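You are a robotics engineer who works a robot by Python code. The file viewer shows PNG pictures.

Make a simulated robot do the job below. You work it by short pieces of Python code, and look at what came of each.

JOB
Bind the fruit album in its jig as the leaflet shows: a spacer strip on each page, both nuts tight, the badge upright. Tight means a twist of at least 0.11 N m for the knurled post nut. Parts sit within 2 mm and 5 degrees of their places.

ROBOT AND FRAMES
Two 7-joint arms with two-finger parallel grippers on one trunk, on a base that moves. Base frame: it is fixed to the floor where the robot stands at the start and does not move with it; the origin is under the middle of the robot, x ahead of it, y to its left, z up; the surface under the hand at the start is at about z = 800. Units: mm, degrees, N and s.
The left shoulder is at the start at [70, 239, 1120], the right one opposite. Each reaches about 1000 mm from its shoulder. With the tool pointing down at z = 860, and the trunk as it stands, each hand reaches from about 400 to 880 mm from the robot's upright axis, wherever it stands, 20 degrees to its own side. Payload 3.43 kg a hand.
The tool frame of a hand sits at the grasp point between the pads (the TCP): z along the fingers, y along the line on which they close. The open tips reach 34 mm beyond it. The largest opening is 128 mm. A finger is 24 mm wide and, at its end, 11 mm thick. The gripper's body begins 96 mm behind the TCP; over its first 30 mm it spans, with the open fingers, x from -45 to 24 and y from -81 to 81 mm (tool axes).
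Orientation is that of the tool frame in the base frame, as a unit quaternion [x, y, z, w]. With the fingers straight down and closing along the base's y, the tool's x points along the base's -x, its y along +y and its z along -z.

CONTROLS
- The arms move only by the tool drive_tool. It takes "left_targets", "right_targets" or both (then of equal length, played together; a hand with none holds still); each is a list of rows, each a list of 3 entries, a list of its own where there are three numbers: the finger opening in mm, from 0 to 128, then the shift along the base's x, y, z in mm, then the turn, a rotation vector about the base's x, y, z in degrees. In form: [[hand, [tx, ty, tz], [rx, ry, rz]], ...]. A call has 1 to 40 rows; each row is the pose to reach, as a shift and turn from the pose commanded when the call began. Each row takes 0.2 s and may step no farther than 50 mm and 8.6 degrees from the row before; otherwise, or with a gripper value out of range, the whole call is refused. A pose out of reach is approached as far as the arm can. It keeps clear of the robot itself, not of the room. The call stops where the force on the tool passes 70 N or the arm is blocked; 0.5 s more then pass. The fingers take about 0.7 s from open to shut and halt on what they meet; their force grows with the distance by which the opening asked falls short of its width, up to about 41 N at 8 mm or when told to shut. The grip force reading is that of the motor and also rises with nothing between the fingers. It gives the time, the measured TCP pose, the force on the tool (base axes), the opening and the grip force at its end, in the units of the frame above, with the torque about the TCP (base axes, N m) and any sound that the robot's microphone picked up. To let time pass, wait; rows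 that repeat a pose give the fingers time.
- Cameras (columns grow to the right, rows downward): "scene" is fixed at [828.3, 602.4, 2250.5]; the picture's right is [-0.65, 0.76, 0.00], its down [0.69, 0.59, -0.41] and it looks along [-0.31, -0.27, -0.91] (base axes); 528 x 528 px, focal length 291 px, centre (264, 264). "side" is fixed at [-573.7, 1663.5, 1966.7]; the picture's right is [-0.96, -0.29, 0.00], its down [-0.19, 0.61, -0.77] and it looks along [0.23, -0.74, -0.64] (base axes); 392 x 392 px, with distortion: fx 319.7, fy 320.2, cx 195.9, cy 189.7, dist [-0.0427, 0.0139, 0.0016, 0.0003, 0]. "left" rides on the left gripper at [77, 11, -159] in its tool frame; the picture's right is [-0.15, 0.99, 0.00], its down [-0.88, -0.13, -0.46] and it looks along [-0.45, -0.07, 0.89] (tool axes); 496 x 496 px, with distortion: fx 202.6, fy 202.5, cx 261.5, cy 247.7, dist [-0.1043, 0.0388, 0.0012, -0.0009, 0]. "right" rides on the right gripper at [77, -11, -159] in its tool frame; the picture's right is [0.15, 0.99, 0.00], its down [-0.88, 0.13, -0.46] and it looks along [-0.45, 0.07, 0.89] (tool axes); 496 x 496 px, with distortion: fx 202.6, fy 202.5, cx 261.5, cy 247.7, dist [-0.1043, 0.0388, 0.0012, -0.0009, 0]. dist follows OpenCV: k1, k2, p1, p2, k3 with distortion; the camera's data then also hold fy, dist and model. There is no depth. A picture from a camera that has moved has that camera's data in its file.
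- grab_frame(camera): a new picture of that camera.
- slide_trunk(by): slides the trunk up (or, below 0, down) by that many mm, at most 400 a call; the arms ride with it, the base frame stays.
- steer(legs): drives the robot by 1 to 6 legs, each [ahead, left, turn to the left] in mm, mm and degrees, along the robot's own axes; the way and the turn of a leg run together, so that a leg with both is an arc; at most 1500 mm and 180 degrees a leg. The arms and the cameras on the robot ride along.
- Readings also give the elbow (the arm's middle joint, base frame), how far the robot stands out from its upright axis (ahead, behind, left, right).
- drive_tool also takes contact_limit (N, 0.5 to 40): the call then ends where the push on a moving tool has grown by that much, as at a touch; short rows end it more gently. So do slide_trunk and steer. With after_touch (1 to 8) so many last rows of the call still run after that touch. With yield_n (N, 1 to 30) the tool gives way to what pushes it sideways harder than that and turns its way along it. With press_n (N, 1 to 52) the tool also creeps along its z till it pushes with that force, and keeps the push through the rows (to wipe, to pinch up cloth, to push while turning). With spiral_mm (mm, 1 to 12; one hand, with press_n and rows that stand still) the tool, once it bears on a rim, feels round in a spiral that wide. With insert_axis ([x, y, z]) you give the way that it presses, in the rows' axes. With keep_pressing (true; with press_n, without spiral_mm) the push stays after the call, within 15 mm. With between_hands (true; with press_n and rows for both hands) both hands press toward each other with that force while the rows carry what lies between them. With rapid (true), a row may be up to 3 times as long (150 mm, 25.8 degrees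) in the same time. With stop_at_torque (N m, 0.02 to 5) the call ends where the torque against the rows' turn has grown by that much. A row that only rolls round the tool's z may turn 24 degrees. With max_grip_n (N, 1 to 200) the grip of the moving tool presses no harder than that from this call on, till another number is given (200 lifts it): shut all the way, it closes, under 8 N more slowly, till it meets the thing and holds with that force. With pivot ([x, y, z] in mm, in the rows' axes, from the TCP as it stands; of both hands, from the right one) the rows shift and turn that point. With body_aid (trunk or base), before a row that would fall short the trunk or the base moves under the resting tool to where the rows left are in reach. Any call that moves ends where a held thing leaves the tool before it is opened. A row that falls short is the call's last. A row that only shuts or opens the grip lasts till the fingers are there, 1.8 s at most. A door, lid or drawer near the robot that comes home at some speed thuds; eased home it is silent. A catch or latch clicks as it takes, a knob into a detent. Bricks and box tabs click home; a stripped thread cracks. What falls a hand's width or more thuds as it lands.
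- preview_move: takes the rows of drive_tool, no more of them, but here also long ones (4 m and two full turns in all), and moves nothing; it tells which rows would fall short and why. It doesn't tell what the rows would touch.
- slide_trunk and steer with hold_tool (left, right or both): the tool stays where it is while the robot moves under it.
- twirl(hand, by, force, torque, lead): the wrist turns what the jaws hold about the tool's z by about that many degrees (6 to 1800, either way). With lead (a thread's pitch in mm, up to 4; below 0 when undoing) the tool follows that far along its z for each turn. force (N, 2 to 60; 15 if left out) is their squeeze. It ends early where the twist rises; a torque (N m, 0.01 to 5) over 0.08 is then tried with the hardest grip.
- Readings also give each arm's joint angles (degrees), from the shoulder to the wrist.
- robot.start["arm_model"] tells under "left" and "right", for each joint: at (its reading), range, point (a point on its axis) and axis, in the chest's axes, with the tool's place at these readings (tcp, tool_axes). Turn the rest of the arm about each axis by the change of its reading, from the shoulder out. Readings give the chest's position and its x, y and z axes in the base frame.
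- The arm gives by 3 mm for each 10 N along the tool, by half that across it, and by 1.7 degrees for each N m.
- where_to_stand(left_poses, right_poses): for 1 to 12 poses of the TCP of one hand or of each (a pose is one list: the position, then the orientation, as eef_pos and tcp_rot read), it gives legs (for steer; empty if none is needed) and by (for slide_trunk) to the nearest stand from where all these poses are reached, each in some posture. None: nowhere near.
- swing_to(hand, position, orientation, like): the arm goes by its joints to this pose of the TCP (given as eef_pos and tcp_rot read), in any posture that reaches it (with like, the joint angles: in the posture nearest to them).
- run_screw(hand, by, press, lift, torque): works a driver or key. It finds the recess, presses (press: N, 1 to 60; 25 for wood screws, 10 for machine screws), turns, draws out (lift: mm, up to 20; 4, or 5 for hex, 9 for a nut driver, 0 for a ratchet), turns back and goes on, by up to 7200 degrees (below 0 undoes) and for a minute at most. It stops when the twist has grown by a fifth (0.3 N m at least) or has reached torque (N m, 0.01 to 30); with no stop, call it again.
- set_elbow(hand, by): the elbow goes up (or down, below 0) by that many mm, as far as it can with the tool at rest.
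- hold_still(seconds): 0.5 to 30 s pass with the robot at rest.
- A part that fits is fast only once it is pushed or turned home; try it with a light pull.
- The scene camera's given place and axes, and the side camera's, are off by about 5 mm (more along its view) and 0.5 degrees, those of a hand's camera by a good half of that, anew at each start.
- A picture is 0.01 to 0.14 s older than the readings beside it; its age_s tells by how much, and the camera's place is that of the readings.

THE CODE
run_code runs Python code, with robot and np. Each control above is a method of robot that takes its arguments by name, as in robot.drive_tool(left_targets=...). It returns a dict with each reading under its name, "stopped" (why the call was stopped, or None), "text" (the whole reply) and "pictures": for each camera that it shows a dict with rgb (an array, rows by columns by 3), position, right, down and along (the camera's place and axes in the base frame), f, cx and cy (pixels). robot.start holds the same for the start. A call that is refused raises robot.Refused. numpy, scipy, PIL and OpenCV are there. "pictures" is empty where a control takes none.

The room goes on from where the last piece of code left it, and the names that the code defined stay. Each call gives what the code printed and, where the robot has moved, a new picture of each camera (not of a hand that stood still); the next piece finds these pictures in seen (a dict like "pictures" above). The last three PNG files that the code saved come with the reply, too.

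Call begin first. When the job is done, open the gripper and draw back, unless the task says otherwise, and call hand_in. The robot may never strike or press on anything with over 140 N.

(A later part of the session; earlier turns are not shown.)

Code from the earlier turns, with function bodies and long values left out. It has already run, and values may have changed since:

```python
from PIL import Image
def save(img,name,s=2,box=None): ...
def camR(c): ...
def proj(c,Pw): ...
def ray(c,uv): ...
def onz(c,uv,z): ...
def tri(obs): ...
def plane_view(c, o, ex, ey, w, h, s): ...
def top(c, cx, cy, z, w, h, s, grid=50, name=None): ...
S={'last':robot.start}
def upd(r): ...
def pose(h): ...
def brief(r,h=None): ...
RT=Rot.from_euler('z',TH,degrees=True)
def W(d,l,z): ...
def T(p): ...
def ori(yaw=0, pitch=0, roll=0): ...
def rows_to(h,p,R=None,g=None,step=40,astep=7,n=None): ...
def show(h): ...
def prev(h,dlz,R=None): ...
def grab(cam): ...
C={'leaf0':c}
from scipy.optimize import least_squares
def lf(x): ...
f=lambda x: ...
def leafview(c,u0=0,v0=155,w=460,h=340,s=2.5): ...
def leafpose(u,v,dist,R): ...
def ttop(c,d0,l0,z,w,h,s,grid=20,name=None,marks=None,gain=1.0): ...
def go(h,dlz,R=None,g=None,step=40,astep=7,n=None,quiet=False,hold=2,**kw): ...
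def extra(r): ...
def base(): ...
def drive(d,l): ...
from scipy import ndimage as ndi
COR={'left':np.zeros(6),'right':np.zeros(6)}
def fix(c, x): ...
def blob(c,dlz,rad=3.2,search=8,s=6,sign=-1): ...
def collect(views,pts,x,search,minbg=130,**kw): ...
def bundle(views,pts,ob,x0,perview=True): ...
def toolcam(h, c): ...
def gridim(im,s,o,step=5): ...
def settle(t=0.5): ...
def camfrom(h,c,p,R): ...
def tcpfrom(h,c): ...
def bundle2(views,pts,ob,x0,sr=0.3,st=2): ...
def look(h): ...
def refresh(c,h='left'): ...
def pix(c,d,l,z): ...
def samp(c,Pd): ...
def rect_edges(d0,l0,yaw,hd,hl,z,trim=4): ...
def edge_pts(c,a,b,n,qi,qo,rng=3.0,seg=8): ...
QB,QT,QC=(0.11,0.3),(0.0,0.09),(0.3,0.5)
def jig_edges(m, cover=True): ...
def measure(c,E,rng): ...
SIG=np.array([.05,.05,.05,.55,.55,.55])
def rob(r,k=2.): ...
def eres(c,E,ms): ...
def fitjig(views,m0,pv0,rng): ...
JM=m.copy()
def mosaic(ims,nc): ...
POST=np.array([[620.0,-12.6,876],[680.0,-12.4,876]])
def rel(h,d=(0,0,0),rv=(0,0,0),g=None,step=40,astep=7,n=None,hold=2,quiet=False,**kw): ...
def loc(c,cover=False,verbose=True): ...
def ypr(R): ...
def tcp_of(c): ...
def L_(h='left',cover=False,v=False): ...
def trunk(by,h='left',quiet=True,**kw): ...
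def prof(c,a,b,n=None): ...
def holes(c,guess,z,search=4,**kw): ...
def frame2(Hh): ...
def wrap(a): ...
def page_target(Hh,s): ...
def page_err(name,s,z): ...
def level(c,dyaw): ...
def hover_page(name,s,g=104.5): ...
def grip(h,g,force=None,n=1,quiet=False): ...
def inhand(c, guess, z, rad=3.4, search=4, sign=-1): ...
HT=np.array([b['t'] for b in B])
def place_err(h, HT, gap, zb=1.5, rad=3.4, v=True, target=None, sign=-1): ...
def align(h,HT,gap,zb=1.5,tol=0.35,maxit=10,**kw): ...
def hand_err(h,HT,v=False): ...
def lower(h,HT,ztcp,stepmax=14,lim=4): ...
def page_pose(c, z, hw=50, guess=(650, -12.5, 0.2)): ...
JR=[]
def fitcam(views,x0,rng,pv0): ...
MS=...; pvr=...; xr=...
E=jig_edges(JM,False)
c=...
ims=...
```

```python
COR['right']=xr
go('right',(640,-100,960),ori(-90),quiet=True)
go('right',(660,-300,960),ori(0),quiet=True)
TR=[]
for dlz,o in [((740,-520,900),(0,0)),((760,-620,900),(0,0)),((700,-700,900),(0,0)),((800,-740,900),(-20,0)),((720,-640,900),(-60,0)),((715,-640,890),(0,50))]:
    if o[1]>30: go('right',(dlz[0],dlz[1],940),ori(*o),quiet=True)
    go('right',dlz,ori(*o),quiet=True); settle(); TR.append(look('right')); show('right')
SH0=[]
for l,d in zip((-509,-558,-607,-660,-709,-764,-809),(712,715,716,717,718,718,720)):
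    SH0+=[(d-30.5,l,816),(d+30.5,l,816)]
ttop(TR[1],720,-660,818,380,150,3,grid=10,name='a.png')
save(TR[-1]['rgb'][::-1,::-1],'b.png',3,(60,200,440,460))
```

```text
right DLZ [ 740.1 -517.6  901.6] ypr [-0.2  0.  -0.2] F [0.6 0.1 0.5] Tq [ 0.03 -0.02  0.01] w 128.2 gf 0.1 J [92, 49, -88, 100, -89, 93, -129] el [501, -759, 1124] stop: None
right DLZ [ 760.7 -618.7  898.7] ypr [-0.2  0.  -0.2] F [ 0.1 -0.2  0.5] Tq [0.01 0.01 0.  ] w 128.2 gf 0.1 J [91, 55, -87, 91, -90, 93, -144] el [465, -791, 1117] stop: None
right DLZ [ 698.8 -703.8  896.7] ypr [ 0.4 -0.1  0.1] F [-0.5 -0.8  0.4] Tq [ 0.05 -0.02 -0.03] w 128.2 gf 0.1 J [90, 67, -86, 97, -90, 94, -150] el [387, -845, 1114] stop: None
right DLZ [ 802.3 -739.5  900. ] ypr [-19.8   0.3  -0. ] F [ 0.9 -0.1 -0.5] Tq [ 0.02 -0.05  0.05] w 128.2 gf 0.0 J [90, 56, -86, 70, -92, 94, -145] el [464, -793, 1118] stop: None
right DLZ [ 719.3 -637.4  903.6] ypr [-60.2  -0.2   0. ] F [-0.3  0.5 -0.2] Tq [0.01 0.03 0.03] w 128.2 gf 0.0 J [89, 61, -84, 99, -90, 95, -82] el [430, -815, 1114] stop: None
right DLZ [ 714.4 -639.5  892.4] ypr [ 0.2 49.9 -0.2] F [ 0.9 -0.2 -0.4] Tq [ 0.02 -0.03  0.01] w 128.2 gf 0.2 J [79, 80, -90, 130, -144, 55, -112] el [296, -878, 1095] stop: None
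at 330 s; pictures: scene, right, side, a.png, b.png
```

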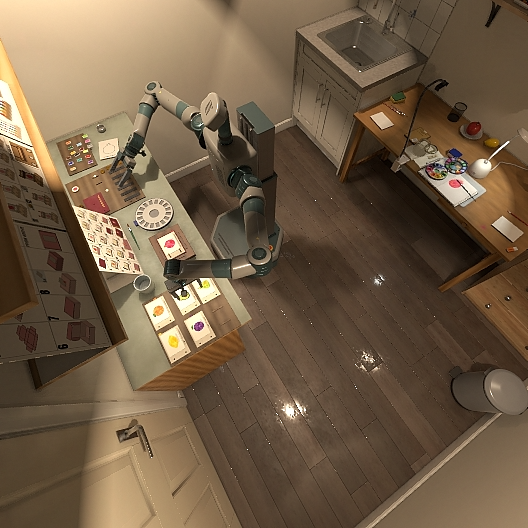

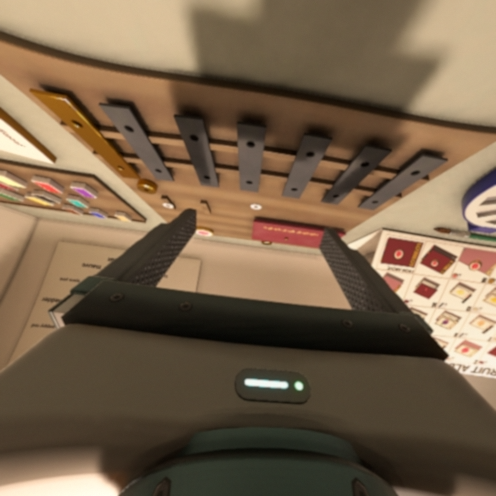

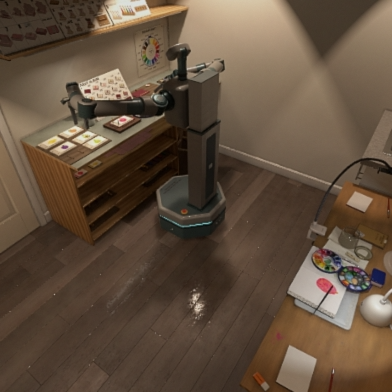

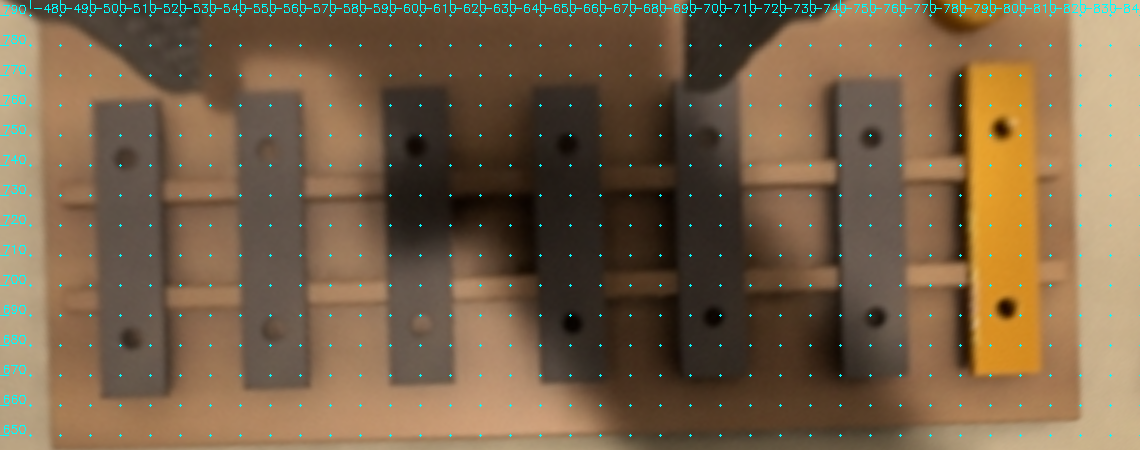

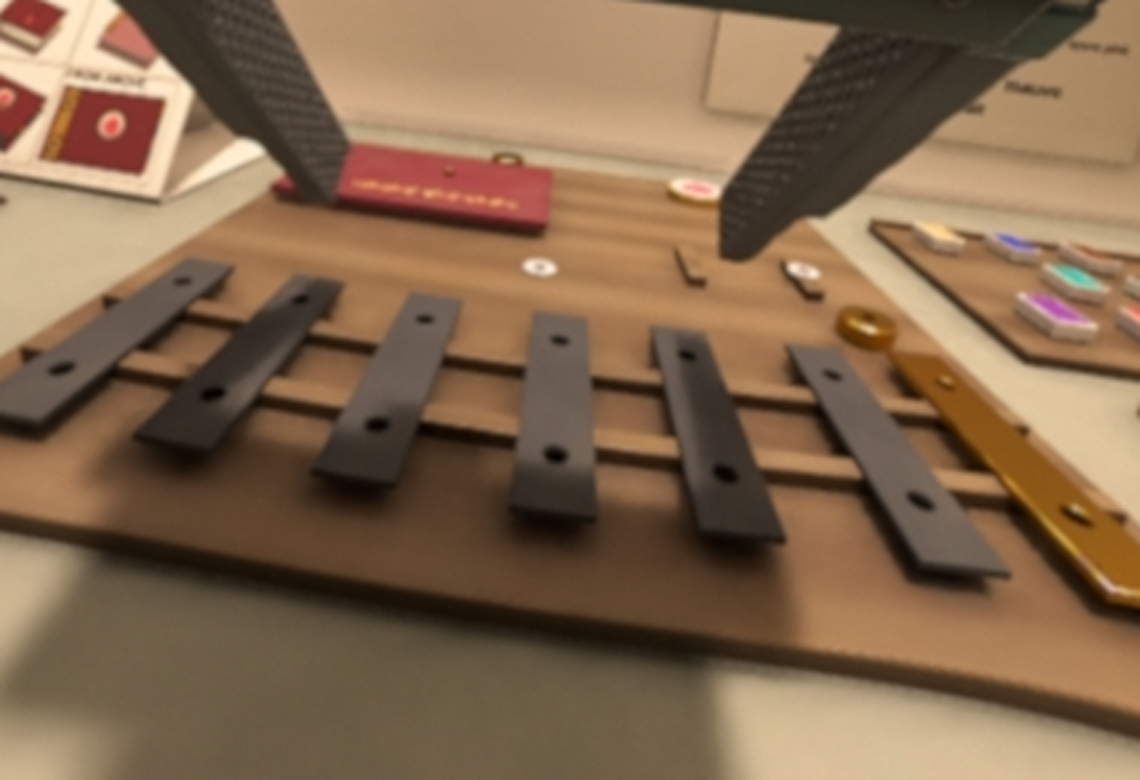

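```python
go('right',(715,-640,950),ori(0,50),quiet=True); go('right',(715,-520,930),ori(0,0),quiet=True)
QS,QW=(-0.02,0.095),(0.11,0.35)
def edge_pts(c,a,b,n,qi,qo,rng=3.0,seg=8,minb=45):
    a,b,n=map(lambda v:np.asarray(v,float),(a,b,n)); Ln=np.linalg.norm(b-a); t=(b-a)/Ln
    out=[]; o=np.arange(-rng-4.5,rng+4.51,0.1)
    S0=np.arange(seg/2,Ln-seg/2+0.01,seg)
    if len(S0)==0: return out
    S0=S0+(Ln-seg/2-S0[-1])/2
    ss=S0[:,None]+np.linspace(-seg/2,seg/2,9)[None]
    V=samp(c,a+ss[:,:,None,None]*t+o[None,None,:,None]*n)
    for s0,v in zip(S0,V):
        if v.min()<-100: continue
        v=v.mean(0); q=(v[:,0]-v[:,1])/(v[:,0]+v[:,1]+1e-3)
        g=ndi.gaussian_filter1d(q,8,order=1)*np.sign(np.mean(qo)-np.mean(qi))
        i=np.argmax(np.where(abs(o)<=rng,g,-1))
        ci=v[i-40:i-25].mean(0); co=v[i+25:i+40].mean(0)
        a1=(ci[0]-ci[1])/(ci[0]+ci[1]); a2=(co[0]-co[1])/(co[0]+co[1])
        if not(qi[0]<a1<qi[1] and qo[0]<a2<qo[1]) or abs(a1-a2)<0.05 or co[1]<minb or ci[0]<minb: continue
        ab=v[i-25:i+25]@np.linalg.pinv(np.stack([ci,co],0))
        pr=0.5*(ab[:,0]+1-ab[:,1])
        e=o[i-25]+np.clip(pr,-0.2,1.2).sum()*0.1-0.05
        out.append(proj(c,RT.apply(a+s0*t+e*n))[0])
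    return out
def meas_rect(c,m,qi,qo,rng,seg=6,minb=25,trim=3):
    E=rect_edges(*m,trim=trim); ms=[]
    for k,(a,b,n) in enumerate(E):
        u=edge_pts(c,a,b,n,qi,qo,rng,seg,minb)
        if u: ms.append((k,np.array(u)))
    return ms
def fit_rect(views,m0,free,qi,qo,rngs=(4,2),**kw):
    m=np.array(m0,float); free=list(free)
    for rng in rngs:
        MS=[meas_rect(c,m,qi,qo,rng,**kw) for c in views]
        def f(v):
            mm=m.copy(); mm[free]=v; E=rect_edges(*mm)
            return np.concatenate([rob(eres(c,E,ms)/0.4) for c,ms in zip(views,MS)]+[(v-m[free])/20])
        m[free]=least_squares(f,m[free]).x
    return m,MS
STR=[]
for l,d in zip((-504,-552,-601,-650,-698,-751),(712,715,716,717,718,718)):
    mm,MS=fit_rect(TR[:5],[d,l,1,50,11,817],range(6),QS,QW); STR.append(mm); print(mm.round(2),[sum(len(u) for k,u in ms) for ms in MS])
mm,MS=fit_rect(TR[:5],[835,-648,1.3,188,172,806],[0,1,2,4,5],QB,QT,rngs=(8,4,2)); print('tray',mm.round(2),[[(k,len(u)) for k,u in ms] for ms in MS])
c=TR[-1]
a=gridim(plane_view(c,W(666.5,-650,812),W(0,-1,0),W(0,0,-1),150,40,8),8,(0,0),5)
b=gridim(plane_view(c,W(693,-650,812),W(0,-1,0),W(0,0,-1),150,40,8),8,(0,0),5)
Image.fromarray(np.vstack([a,b])).save('a.png')
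```

```text
[ 711.82 -507.61    2.04   49.58   14.48  813.66] [10, 18, 16, 17, 15]
[ 714.31 -555.95    2.06   49.52   14.89  816.28] [13, 10, 1, 11, 8]
[ 715.57 -604.94    2.22   49.6    14.8   815.71] [14, 6, 18, 15, 12]
[ 716.89 -654.63    1.24   49.99   15.47  814.31] [7, 8, 16, 7, 16]
[ 718.56 -702.35    2.82   49.57   15.29  814.67] [11, 9, 18, 2, 14]
[ 718.48 -758.89    4.43   49.58   10.81  815.09] [2, 2, 1, 6, 0]
tray [ 834.73 -646.95    1.74  188.    174.51  803.93] [[(1, 52), (2, 41)], [(1, 57), (2, 32)], [(1, 57), (2, 23)], [(1, 42), (2, 27)], [(1, 35), (2, 61), (3, 3)]]
at 334 s; pictures: scene, right, side, a.png
```

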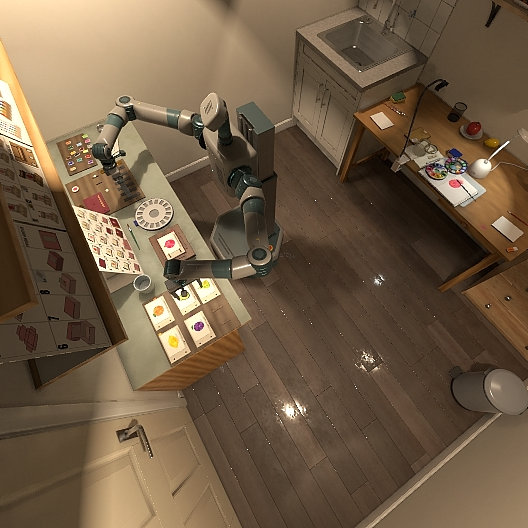

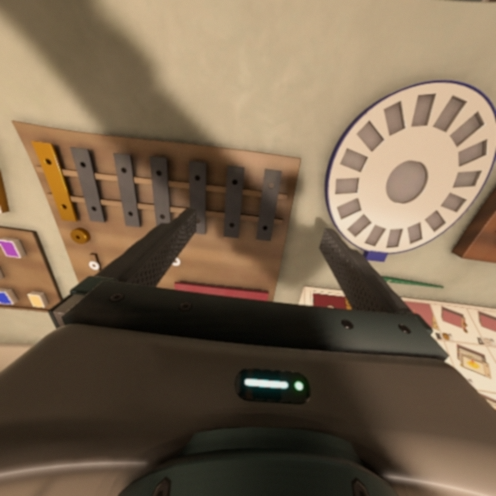

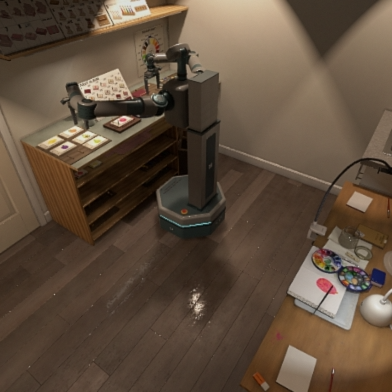

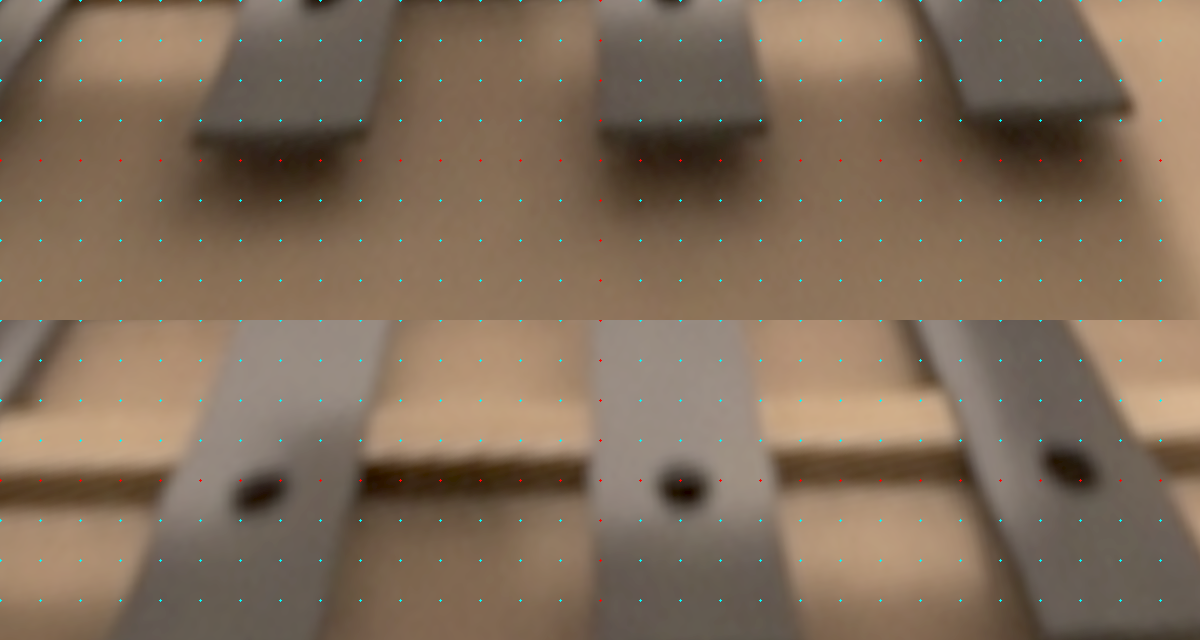

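```python
STR=[]
for l,d in zip((-511,-559.5,-608.5,-659,-706,-760),(712,714.5,716,717,718.5,718.5)):
    mm,MS=fit_rect(TR[:5],[d,l,1.5,50,11,816],range(6),QS,QW,rngs=(3,2,1.5)); STR.append(mm); print(mm.round(2),[sum(len(u) for k,u in ms) for ms in MS])
# washer on the tray, nut, rail washer
def tri_blob(views,g,rad,sign,search=5):
    ob_=[]
    for c in views:
        b=blob(c,g,rad=rad,search=search,sign=sign)
        if b and b['con']>30 and b['rs']<0.25*b['con'] and abs(b['r']-rad)<0.3*rad: ob_.append((c,b['uv']))
    p,e=tri(ob_); print(T(p).round(2),len(ob_),np.abs(e).max()); return T(p)
OLD=[fix(C[k],COR['right']) for k in ('tray0','tray1','tray2')]
ims=[ttop(c,826,-646,810,60,60,4,grid=10) for c in TR+OLD]
Image.fromarray(mosaic(ims,5)).save('a.png')
```

```text
[ 712.07 -511.28    1.8    49.73   10.98  813.87] [21, 33, 31, 27, 32]
[ 714.61 -559.98    2.06   49.66   10.97  815.39] [15, 23, 21, 34, 16]
[ 715.82 -609.      2.16   49.7    10.9   815.55] [21, 8, 24, 31, 20]
[ 716.78 -659.76    1.61   49.8    10.8   815.46] [28, 14, 29, 14, 27]
[ 718.59 -707.29    2.09   49.57   10.74  815.46] [32, 13, 32, 3, 17]
[ 718.54 -761.07    1.82   49.55   10.85  816.35] [29, 32, 30, 22, 28]
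at 334 s; pictures: a.png
```

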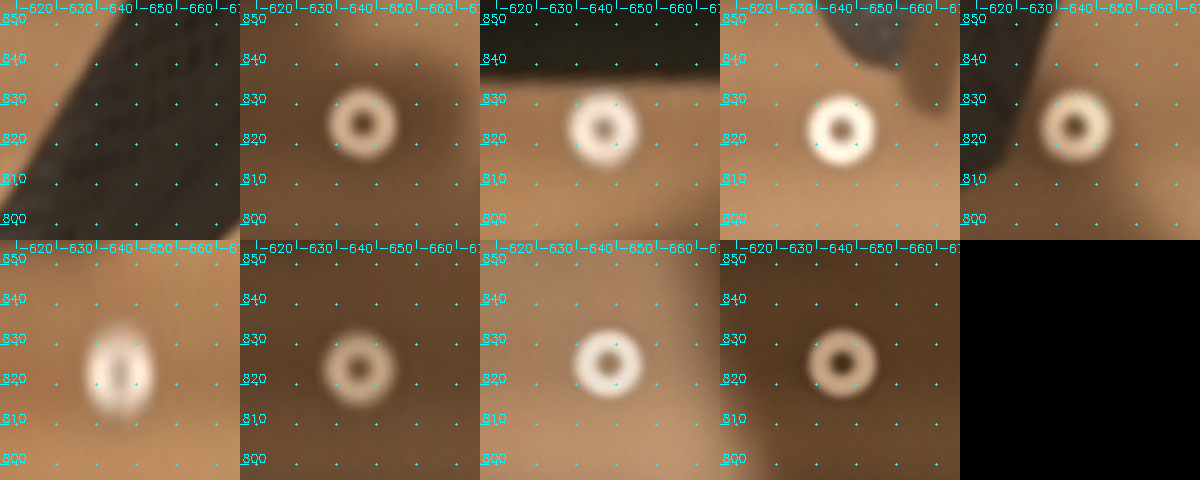

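```python
def strip_err(m0,z,qi=QS,qo=QW,zt=815.7):
    settle(); c=look('right'); m=np.array(m0,float); m[5]=zt
    m,MS=fit_rect([c],m,[0,1,2],qi,qo,rngs=(3.5,2)); p=T(c['tcp']); a=ypr(c['R'])
    e=np.array([m[0]-p[0],m[1]-p[1],z-p[2]]); dy=m[2]-a[0]
    print(' err',e.round(2),'dyaw',dy.round(2),'ypr',a.round(2),'strip',m[:3].round(1),[(k,len(u)) for k,u in MS[0]])
    return e,dy,c
def hover_strip(m,g=34,**kw):
    go('right',(m[0],m[1],930),ori(m[2]),g=g,quiet=True)
    go('right',(m[0],m[1],866),ori(m[2]),step=20,quiet=True); rel('right',(0,0,-3),n=4,quiet=True)
    for i in range(5):
        e,dy,c=strip_err(m,857,**kw)
        if i and abs(e[0])<0.9 and abs(e[1])<0.7 and abs(dy)<0.6 and abs(e[2])<1.5: break
        gain=1 if i==0 else 0.6
        rel('right',e*gain,level(c,dy)*gain,n=4,quiet=True)
    return e,c
STR=[np.array([m[0],m[1],m[2],49.7,10.9,815.7]) for m in STR]
e,c=hover_strip(STR[0])
t=T(c['tcp']); ttop(c,t[0],t[1],815,120,130,5,grid=0,name='a.png')
r=rel('right',(0,0,-18),n=24,contact_limit=2.5,hold=0); settle(); c=look('right'); print('touch z',T(c['tcp']).round(2),S['last']['right_mean force'])
```

```text
err [-2.13 -0.38 -5.47] dyaw -0.24 ypr [1.64 0.2  0.03] strip [ 711.6 -512.3    1.4] [(0, 2), (1, 1), (2, 10), (3, 8)]
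 err [ 0.42  0.59 -0.24] dyaw 0.09 ypr [ 1.77  0.22 -0.01] strip [ 711.5 -511.6    1.9] [(0, 2), (1, 1), (2, 9), (3, 7)]
right DLZ [ 710.5 -510.6  848.3] ypr [1.8 0.1 0. ] F [ 0.4 -0.2  0.6] Tq [-0.06  0.02 -0.04] w 34.1 gf 0.0 J [89, 51, -92, 106, -92, 87, -126] el [488, -772, 1106] stop: stopped in row 14 (right hand): the force on the tool changed by as much as was asked; the commanded pose now lies on the row's line, as far along as the tool got
   > stopped in row 14 (right hand): the force on the tool changed by as much as was asked; the commanded pose now lies on the row's line, as far along as the tool got
touch z [ 709.95 -511.21  849.05] [0.17, -0.15, -0.29]
at 344 s; pictures: scene, right, side, a.png
```

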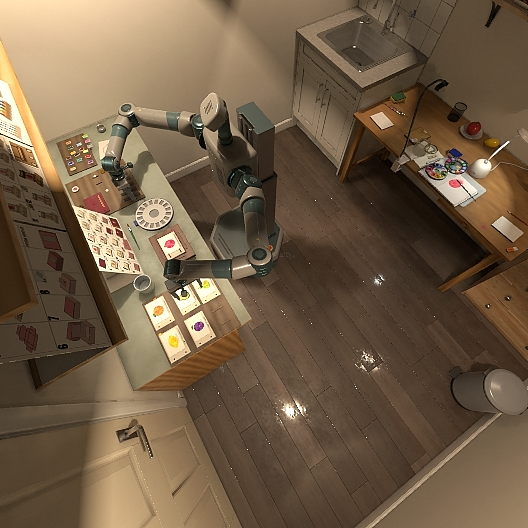

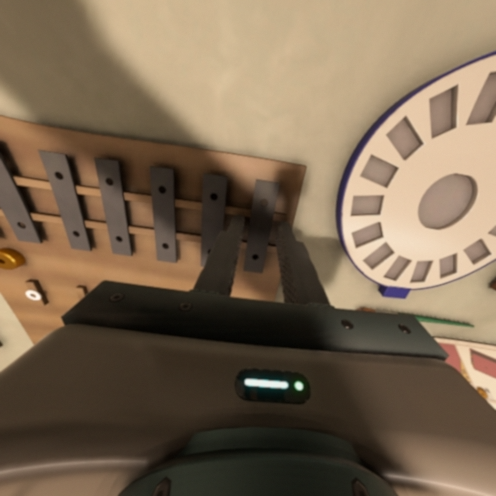

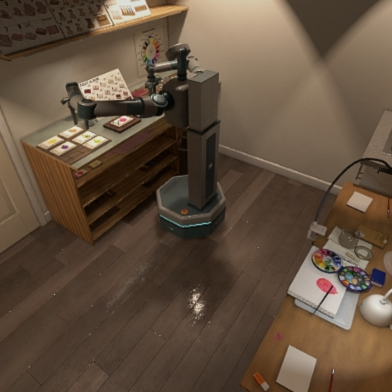

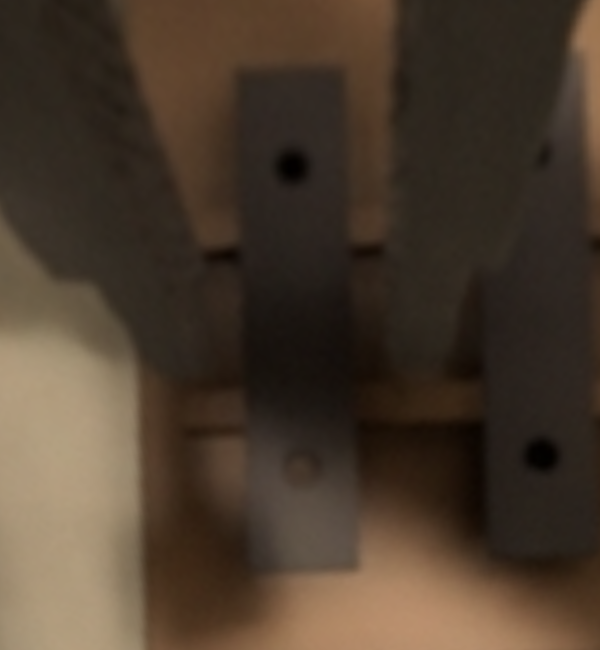

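```python
def rail_off(c):
    # inner edges of the rails beside the strip, from the picture
    return None
def gapD(l): return 712.7+(-511.5-l)*0.0305
def strip_err(m0,z,qi=QS,qo=QW,zt=815.7):
    settle(); c=look('right'); m=np.array(m0,float); m[5]=zt
    m,MS=fit_rect([c],m,[0,1,2],qi,qo,rngs=(3.5,2)); p=T(c['tcp']); a=ypr(c['R'])
    off=gapD(m0[1])-m0[0]
    e=np.array([m[0]+off-p[0],m[1]-p[1],z-p[2]]); dy=m[2]-a[0]
    print(' err',e.round(2),'dyaw',dy.round(2),'ypr',a.round(2),'strip',m[:3].round(1),[(k,len(u)) for k,u in MS[0]])
    return e,dy,c
rel('right',(2,0,4),n=4,quiet=True)
for i in range(5):
    e,dy,c=strip_err(STR[0],853)
    if abs(e[0])<0.5 and abs(e[1])<0.7 and abs(dy)<0.6: break
    rel('right',e*0.6,level(c,dy)*0.6,n=4,quiet=True)
r=trunk(-14+e[2],'right',contact_limit=2.5); e,dy,c=strip_err(STR[0],0); print(S['last']['right_mean force'])
t=T(c['tcp']); ttop(c,t[0],t[1],814,120,130,5,grid=0,name='a.png',gain=1.6)
```

```text
err [-0.41 -0.82 -0.51] dyaw -0.1 ypr [ 1.73  0.2  -0.03] strip [ 712.8 -512.6    1.6] [(0, 2), (1, 1), (2, 9), (3, 8)]
 err [-0.47  0.27 -0.22] dyaw -0.12 ypr [ 1.69 -0.27  0.27] strip [ 712.1 -511.8    1.6] [(0, 2), (1, 1), (2, 10), (3, 9)]
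right DLZ [ 713.  -511.7  842. ] ypr [ 1.8 -0.3  0.2] F [1.  0.5 1.1] Tq [-0.02 -0.03  0.02] w 34.0 gf 0.0 J [88, 51, -92, 105, -92, 87, -127] el [488, -769, 1097] stop: the force on the tool changed by as much as was asked; the commanded pose is now the measured one
 err [  -1.03    0.76 -842.11] dyaw -0.06 ypr [ 1.78 -0.25  0.22] strip [ 710.6 -512.8    1.7] [(0, 2), (1, 2), (2, 7), (3, 7)]
[0.11, 0.11, 0.42]
at 350 s; pictures: scene, right, left, side, a.png
```

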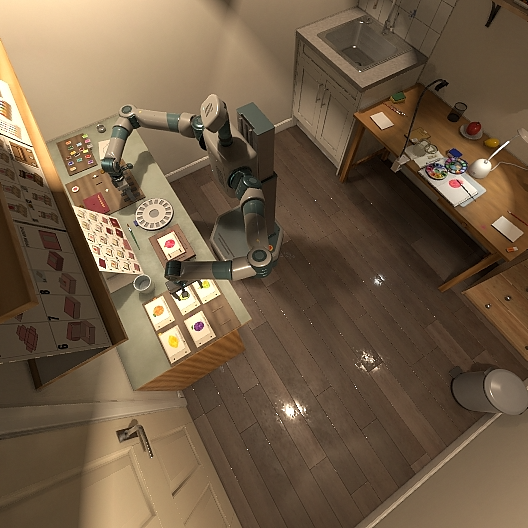

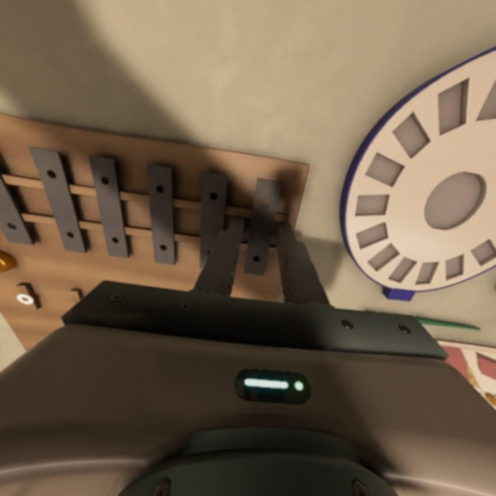

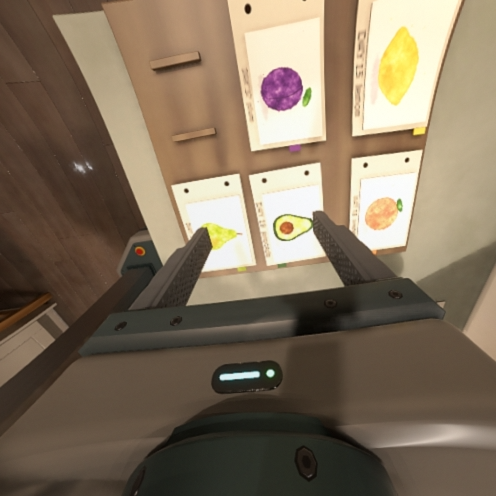

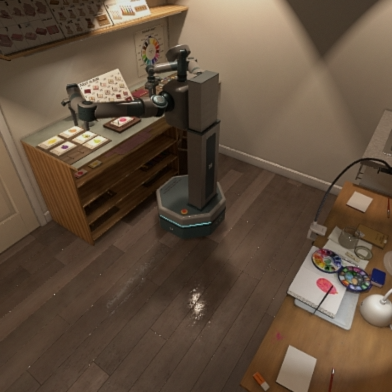

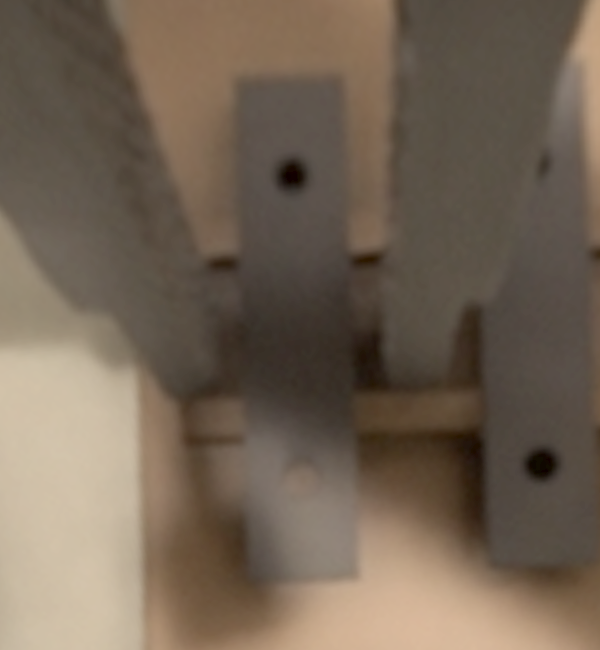

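```python
trunk(3.5,'right'); grip('right',10,15,n=3)
settle(); c=look('right'); print(T(c['tcp']))
trunk(14,'right'); settle()
go('right',(700,-500,930),ori(0),step=20,quiet=True)
go('right',(560,-480,930),ori(0),step=30,quiet=True); settle()
c=look('right')
def toolview(c,z,x0=0,y0=0,w=60,h=130,s=6,gain=1.4,marks=None):
    _,cc=inhand(c,[],z); return ttop(cc,x0,-y0,-z,w,h,s,grid=10,gain=gain,marks=[(m[0],-m[1],m[2]) for m in (marks or [])])
Image.fromarray(toolview(c,29.5)).save('a.png')
B,cc=inhand(c,[(31,0),(-29,0)],29.5,sign=1); print([(b['t'].round(2),round(b['con']),round(b['r'],1)) if b else None for b in B])
```

```text
right DLZ [ 712.2 -510.6  846.6] ypr [ 1.8 -0.4  0.1] F [0.  0.2 0.9] Tq [ 0.01 -0.02  0.  ] w 21.4 gf 12.4 J [88, 51, -91, 105, -91, 88, -127] el [491, -769, 1098] stop: None
[ 713.51278095 -512.33559983  846.90939093]
[None, (array([-28.93,   0.24,  29.5 ]), 124, np.float64(3.4))]
at 358 s; pictures: scene, right, left, side, a.png
```

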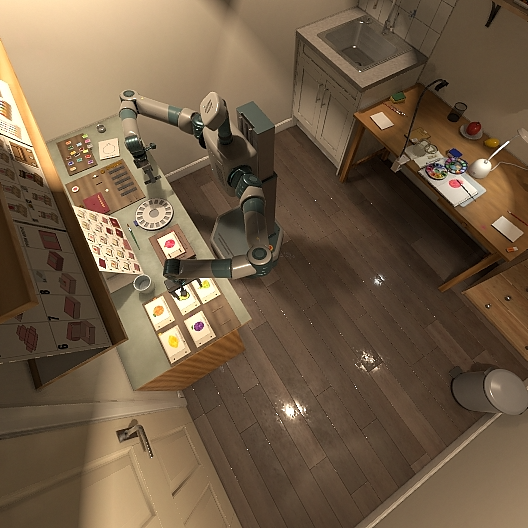

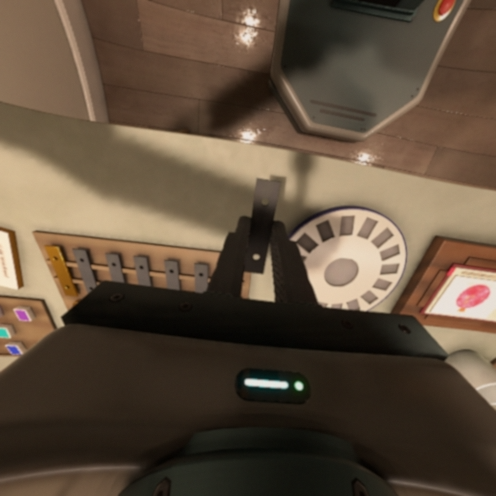

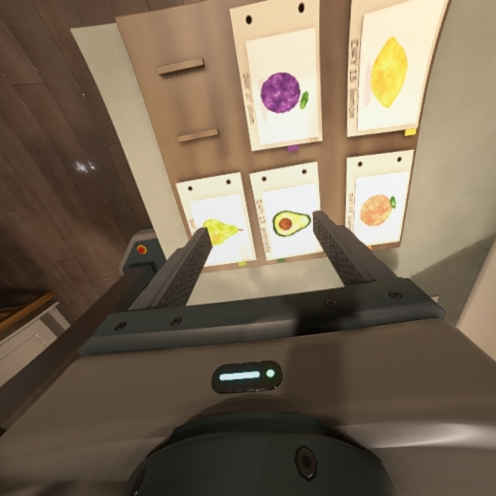

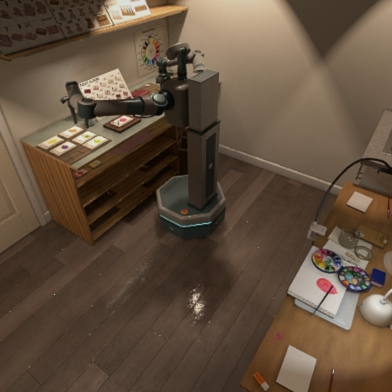

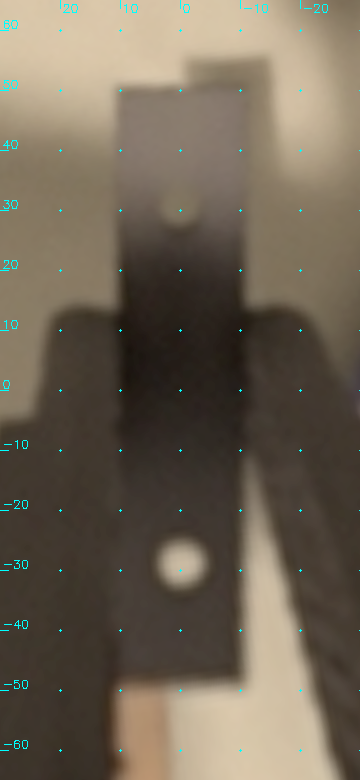

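```python
def scale_holes(Ht,h,sp=59.85):
    cam=toolcam(h,dict(NOMC[h]))['position']; k=sp/np.linalg.norm(Ht[0]-Ht[1]); return cam+(Ht-cam)*k
NOMC={'left':C['touch']['raw'],'right':c['raw']}
def strip_holes(poses,z=30.5,g=((30.5,0),(-29.5,0))):
    acc=[[],[]]; ims=[]
    for p in poses:
        go('right',p,ori(0.2),step=30,quiet=True); settle(); c=look('right'); ims.append(toolview(c,z,w=40,s=5))
        for sg in (1,-1):
            B,cc=inhand(c,g,z,sign=sg,search=3)
            for k,b in enumerate(B):
                if b and b['con']>25 and b['rs']<0.15*b['con'] and 2.6<b['r']<3.9: acc[k].append(np.append(b['t'],b['con']))
    for a in acc: print(np.round(a,2).tolist())
    Ht=np.array([np.average(np.array(a)[:,:3],0,np.array(a)[:,3]**2) for a in acc]); print('raw',Ht.round(2).tolist(),'scaled',scale_holes(Ht,'right').round(2).tolist())
    return Ht,ims
Ht,ims=strip_holes([(600,-330,930),(640,-100,925),(640,-50,925)])
Image.fromarray(np.hstack(ims)).save('a.png')
```

```text
[[30.76, 0.03, 30.5, 125.0], [31.21, -0.1, 30.5, 149.67], [30.73, 0.08, 30.5, 151.0]]
[[-29.67, 0.21, 30.5, 104.33]]
raw [[30.92, 0.0, 30.5], [-29.67, 0.21, 30.5]] scaled [[31.47, -0.13, 28.23], [-28.38, 0.07, 28.23]]
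at 365 s; pictures: scene, right, side, a.png
```

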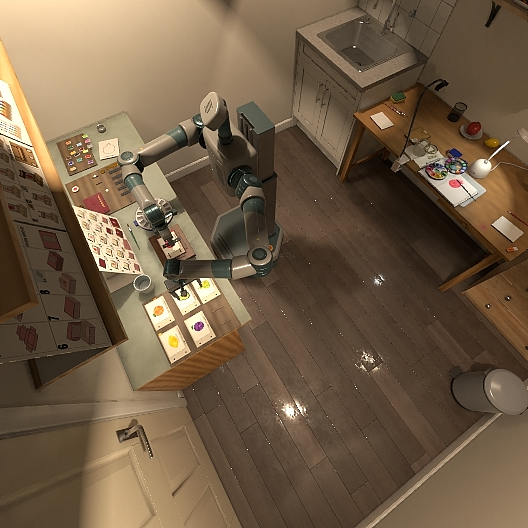

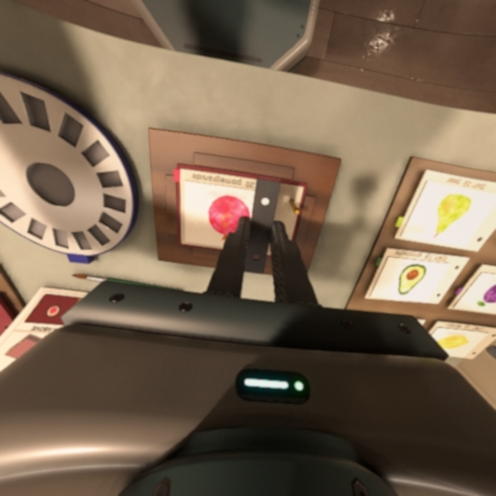

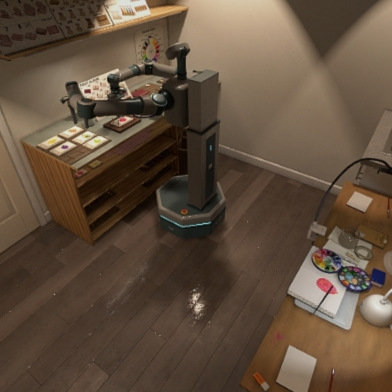

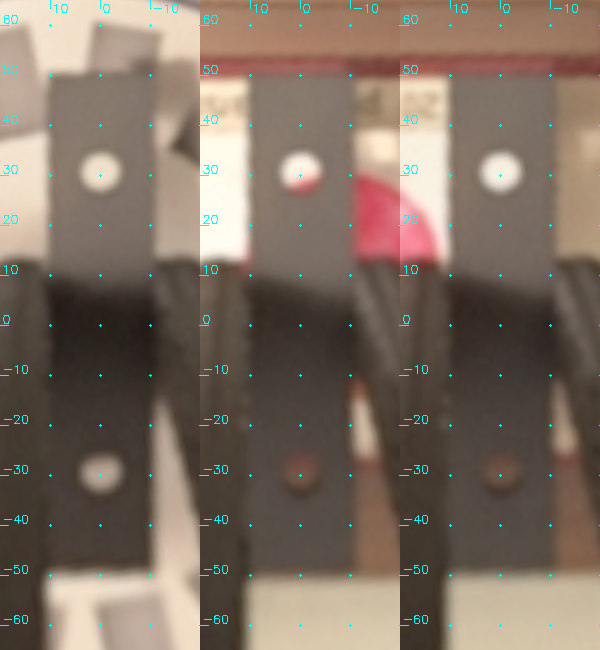

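```python
def perr(h,HT,gap,zb,target=None,v=False):
    settle(); c=loc(look(h),False,v)
    Hw=T(c['tcp']+c['R'].apply(HT))
    if len(Hw)==2:
        Hw=Hw[np.argsort(Hw[:,0])]; mid,yaw,sp=frame2(Hw); pm,pyaw,_=frame2(POST); dy=pyaw-yaw
    else:
        mid=Hw[0]; pm=np.array(target[0],float); dy=0 if target[1] is None else wrap(target[1]-ypr(c['R'])[0])
    e=np.array([pm[0]-mid[0],pm[1]-mid[1],pm[2]+gap+zb-mid[2]])
    return e,dy,c,mid
def align2(h,HT,gap,zb,target=None,tol=0.3,rounds=5):
    f=lambda v=False:perr(h,HT,gap,zb,target,v)
    e,dy,c,mid=f(True)
    pv_=lambda:list(map(float,W(*mid)-c['tcp']))
    rel(h,e+[0,0,2],level(c,dy),n=5,quiet=True,pivot=pv_()); e,dy,c,mid=f(); print('  arm',e.round(2),round(dy,2))
    rel(h,e,level(c,dy)*0.7,n=4,quiet=True,pivot=pv_())
    hist=[]; cum=np.zeros(4)
    for k in range(rounds):
        for by in (1.5,-1.5):
            trunk(by,h); e,dy,c,mid=f(); e_=e+[0,0,by if by>0 else 0]; hist.append(np.append(e_,dy)+cum)
        w=np.array([0.6**((len(hist)-1-i)//2) for i in range(len(hist))])
        est=np.average(hist,0,w)-cum; print('  last',(np.array(hist[-2:])-cum).round(2).tolist(),'est',est.round(2),'ypr',ypr(c['R']).round(2))
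        if np.hypot(*est[:2])<tol and abs(est[3])<0.35 and np.hypot(*e[:2])<2.2*tol: return e,dy,c,True
        if k==rounds-1: break
        cor=est*[1,1,1,1 if abs(est[3])>0.25 else 0]
        rel(h,cor[:3],(0,0,cor[3]),n=4,quiet=True,pivot=pv_()); cum+=cor
    return e,dy,c,np.hypot(*e[:2])<0.6
def fstate(h):
    r=S['last']; return 'F %s Tq %s w %s'%(T(r[h+'_mean force']).round(1),T(r[h+'_torque']).round(2),r[h+'_grip_width'])
def thread(h,HT,zb,e,gap=3,depth=5,target=None):
    r=trunk(e[2]-gap-depth,h,contact_limit=2.5)
    e,dy,c,mid=perr(h,HT,0,zb,target); print('  in',e.round(2),round(dy,2),fstate(h))
    return (not r['stopped']),c
HT=np.array([[31.0,0,29.5],[-29.0,0.15,29.5]])
go('right',(651,-12.5,921),ori(0.2),n=5,quiet=True)
e,dy,c,ok=align2('right',HT,3,2.3)
if ok: ok,c=thread('right',HT,2.3,e)
Image.fromarray(toolview(c,29.5,w=60,s=6)).save('a.png')
```

```text
loc [-0.04  0.03 -0.02  0.7   0.47  0.  ] 0:-0.08(18) 1:-0.10(27) 2:0.07(15) 3:0.15(21) tcp [651.9  -14.4  920.28] [0.19 0.02 0.06]
  arm [-0.56 -0.92 -3.39] -0.08
  last [[0.76, -0.45, -1.0, -0.13], [0.99, -0.52, -1.23, -0.1]] est [ 0.87 -0.48 -1.11 -0.12] ypr [ 0.15  0.01 -0.17]
  last [[0.18, -0.37, -0.12, -0.14], [-0.17, -0.18, 0.24, -0.11]] est [ 0.   -0.17  0.04 -0.12] ypr [ 0.16  0.03 -0.1 ]
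  in [-0.06 -0.21  4.64] -0.07 F [0.3 0.1 0.2] Tq [ 0.02  0.03 -0.01] w 21.4
at 378 s; pictures: scene, right, left, side, a.png
```

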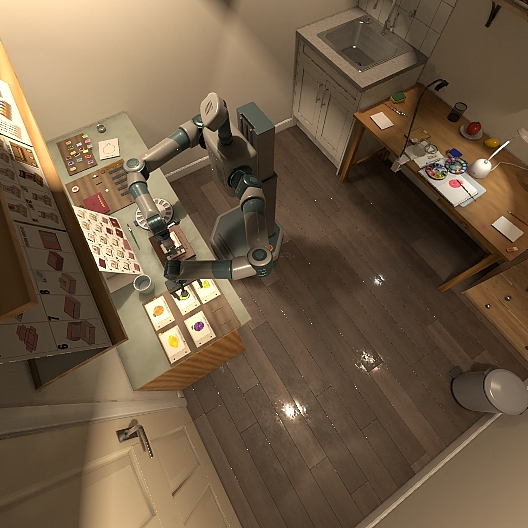

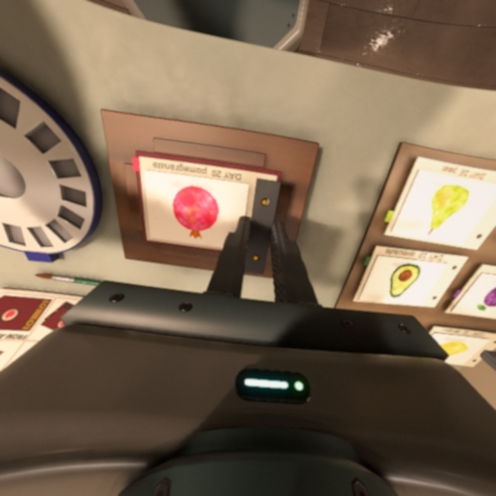

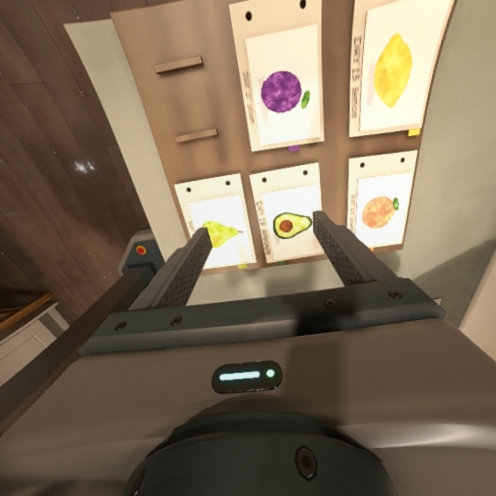

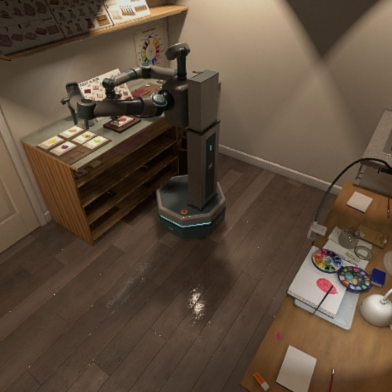

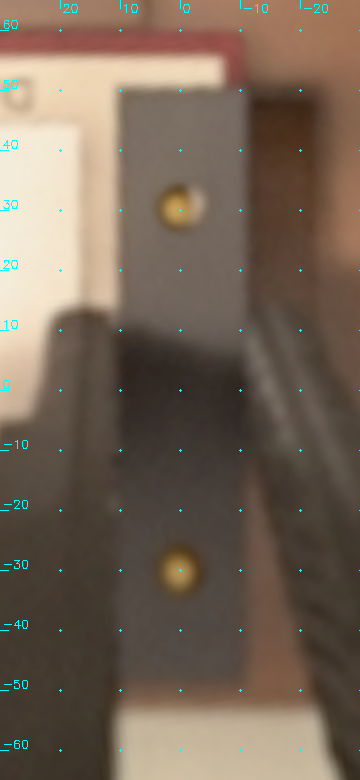

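```python
def lower(h,HT,ztcp,stepmax=20,lim=3,target=None):
    for k in range(8):
        e,dy,c,mid=perr(h,HT,0,0,target); z=T(c['tcp'])[2]; print('  e',e[:2].round(2),round(dy,2),'tcpz',z.round(2),fstate(h))
        if z-ztcp<0.6: return c
        if np.hypot(*e[:2])>0.8: rel(h,(e[0]*0.6,e[1]*0.6,0),n=3,quiet=True)
        r=trunk(-min(stepmax,z-ztcp),h,contact_limit=lim)
        if r['stopped']:
            e,dy,c,mid=perr(h,HT,0,0,target); print('  stop e',e[:2].round(2),round(dy,2),'tcpz',T(c['tcp'])[2].round(2),fstate(h)); return c
c=lower('right',HT,864)
```

```text
e [-0.04 -0.21] -0.07 tcpz 903.14 F [ 0.  -0.2  0.1] Tq [-0.02  0.   -0.01] w 21.4
right DLZ [652.6 -12.1 894.7] ypr [ 0.1 -0.1 -0.1] F [0.2 0.6 0.4] Tq [-0.   -0.03  0.  ] w 21.4 gf 12.4 J [94, -10, -90, 78, -86, 90, -91] el [607, -348, 1132] stop: the force on the tool changed by as much as was asked; the commanded pose is now the measured one
  stop e [ 0.26 -0.31] -0.03 tcpz 895.59 F [0.  0.3 0. ] Tq [-0.02  0.02  0.  ] w 21.4
at 381 s; pictures: scene, right, left, side
```

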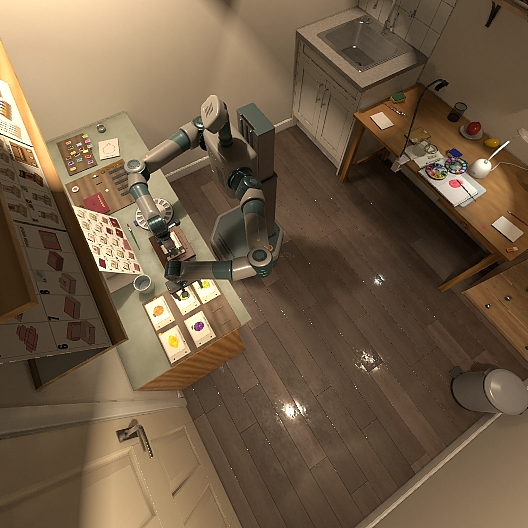

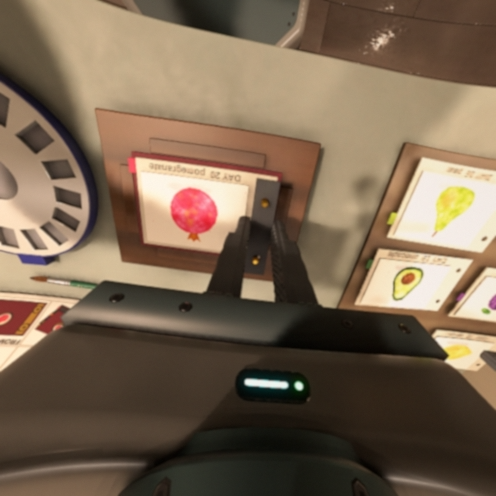

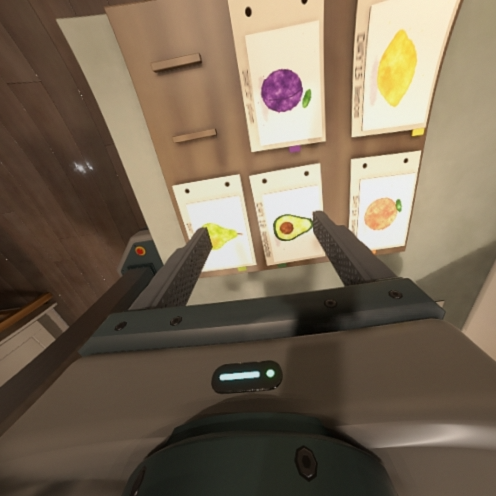

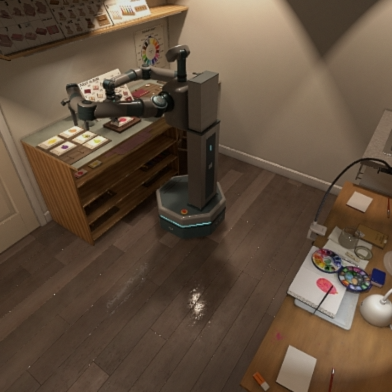

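```python
a=toolview(c,29.5,w=60,s=5)
c=lower('right',HT,864,lim=4)
Image.fromarray(np.hstack([a,toolview(c,29.5,w=60,s=5)])).save('a.png')
```

```text
e [ 0.26 -0.23] -0.02 tcpz 895.65 F [ 0.2 -0.   0.2] Tq [ 0.03 -0.05  0.  ] w 21.4
  e [ 0.42 -0.44] -0.11 tcpz 875.68 F [ 0.2 -0.3  0.4] Tq [0.02 0.04 0.02] w 21.4
right DLZ [650.7 -12.4 868.1] ypr [ 0.1 -0.1 -0.2] F [-1.2 -0.5  0.3] Tq [ 0.02  0.02 -0.02] w 21.4 gf 12.0 J [94, -10, -90, 78, -86, 90, -91] el [607, -351, 1108] stop: the force on the tool changed by as much as was asked; the commanded pose is now the measured one
  stop e [-0.22 -0.14] -0.08 tcpz 868.56 F [-0.4 -0.3  1.1] Tq [-0.   -0.02  0.  ] w 21.4
at 385 s; pictures: scene, right, left, side, a.png
```

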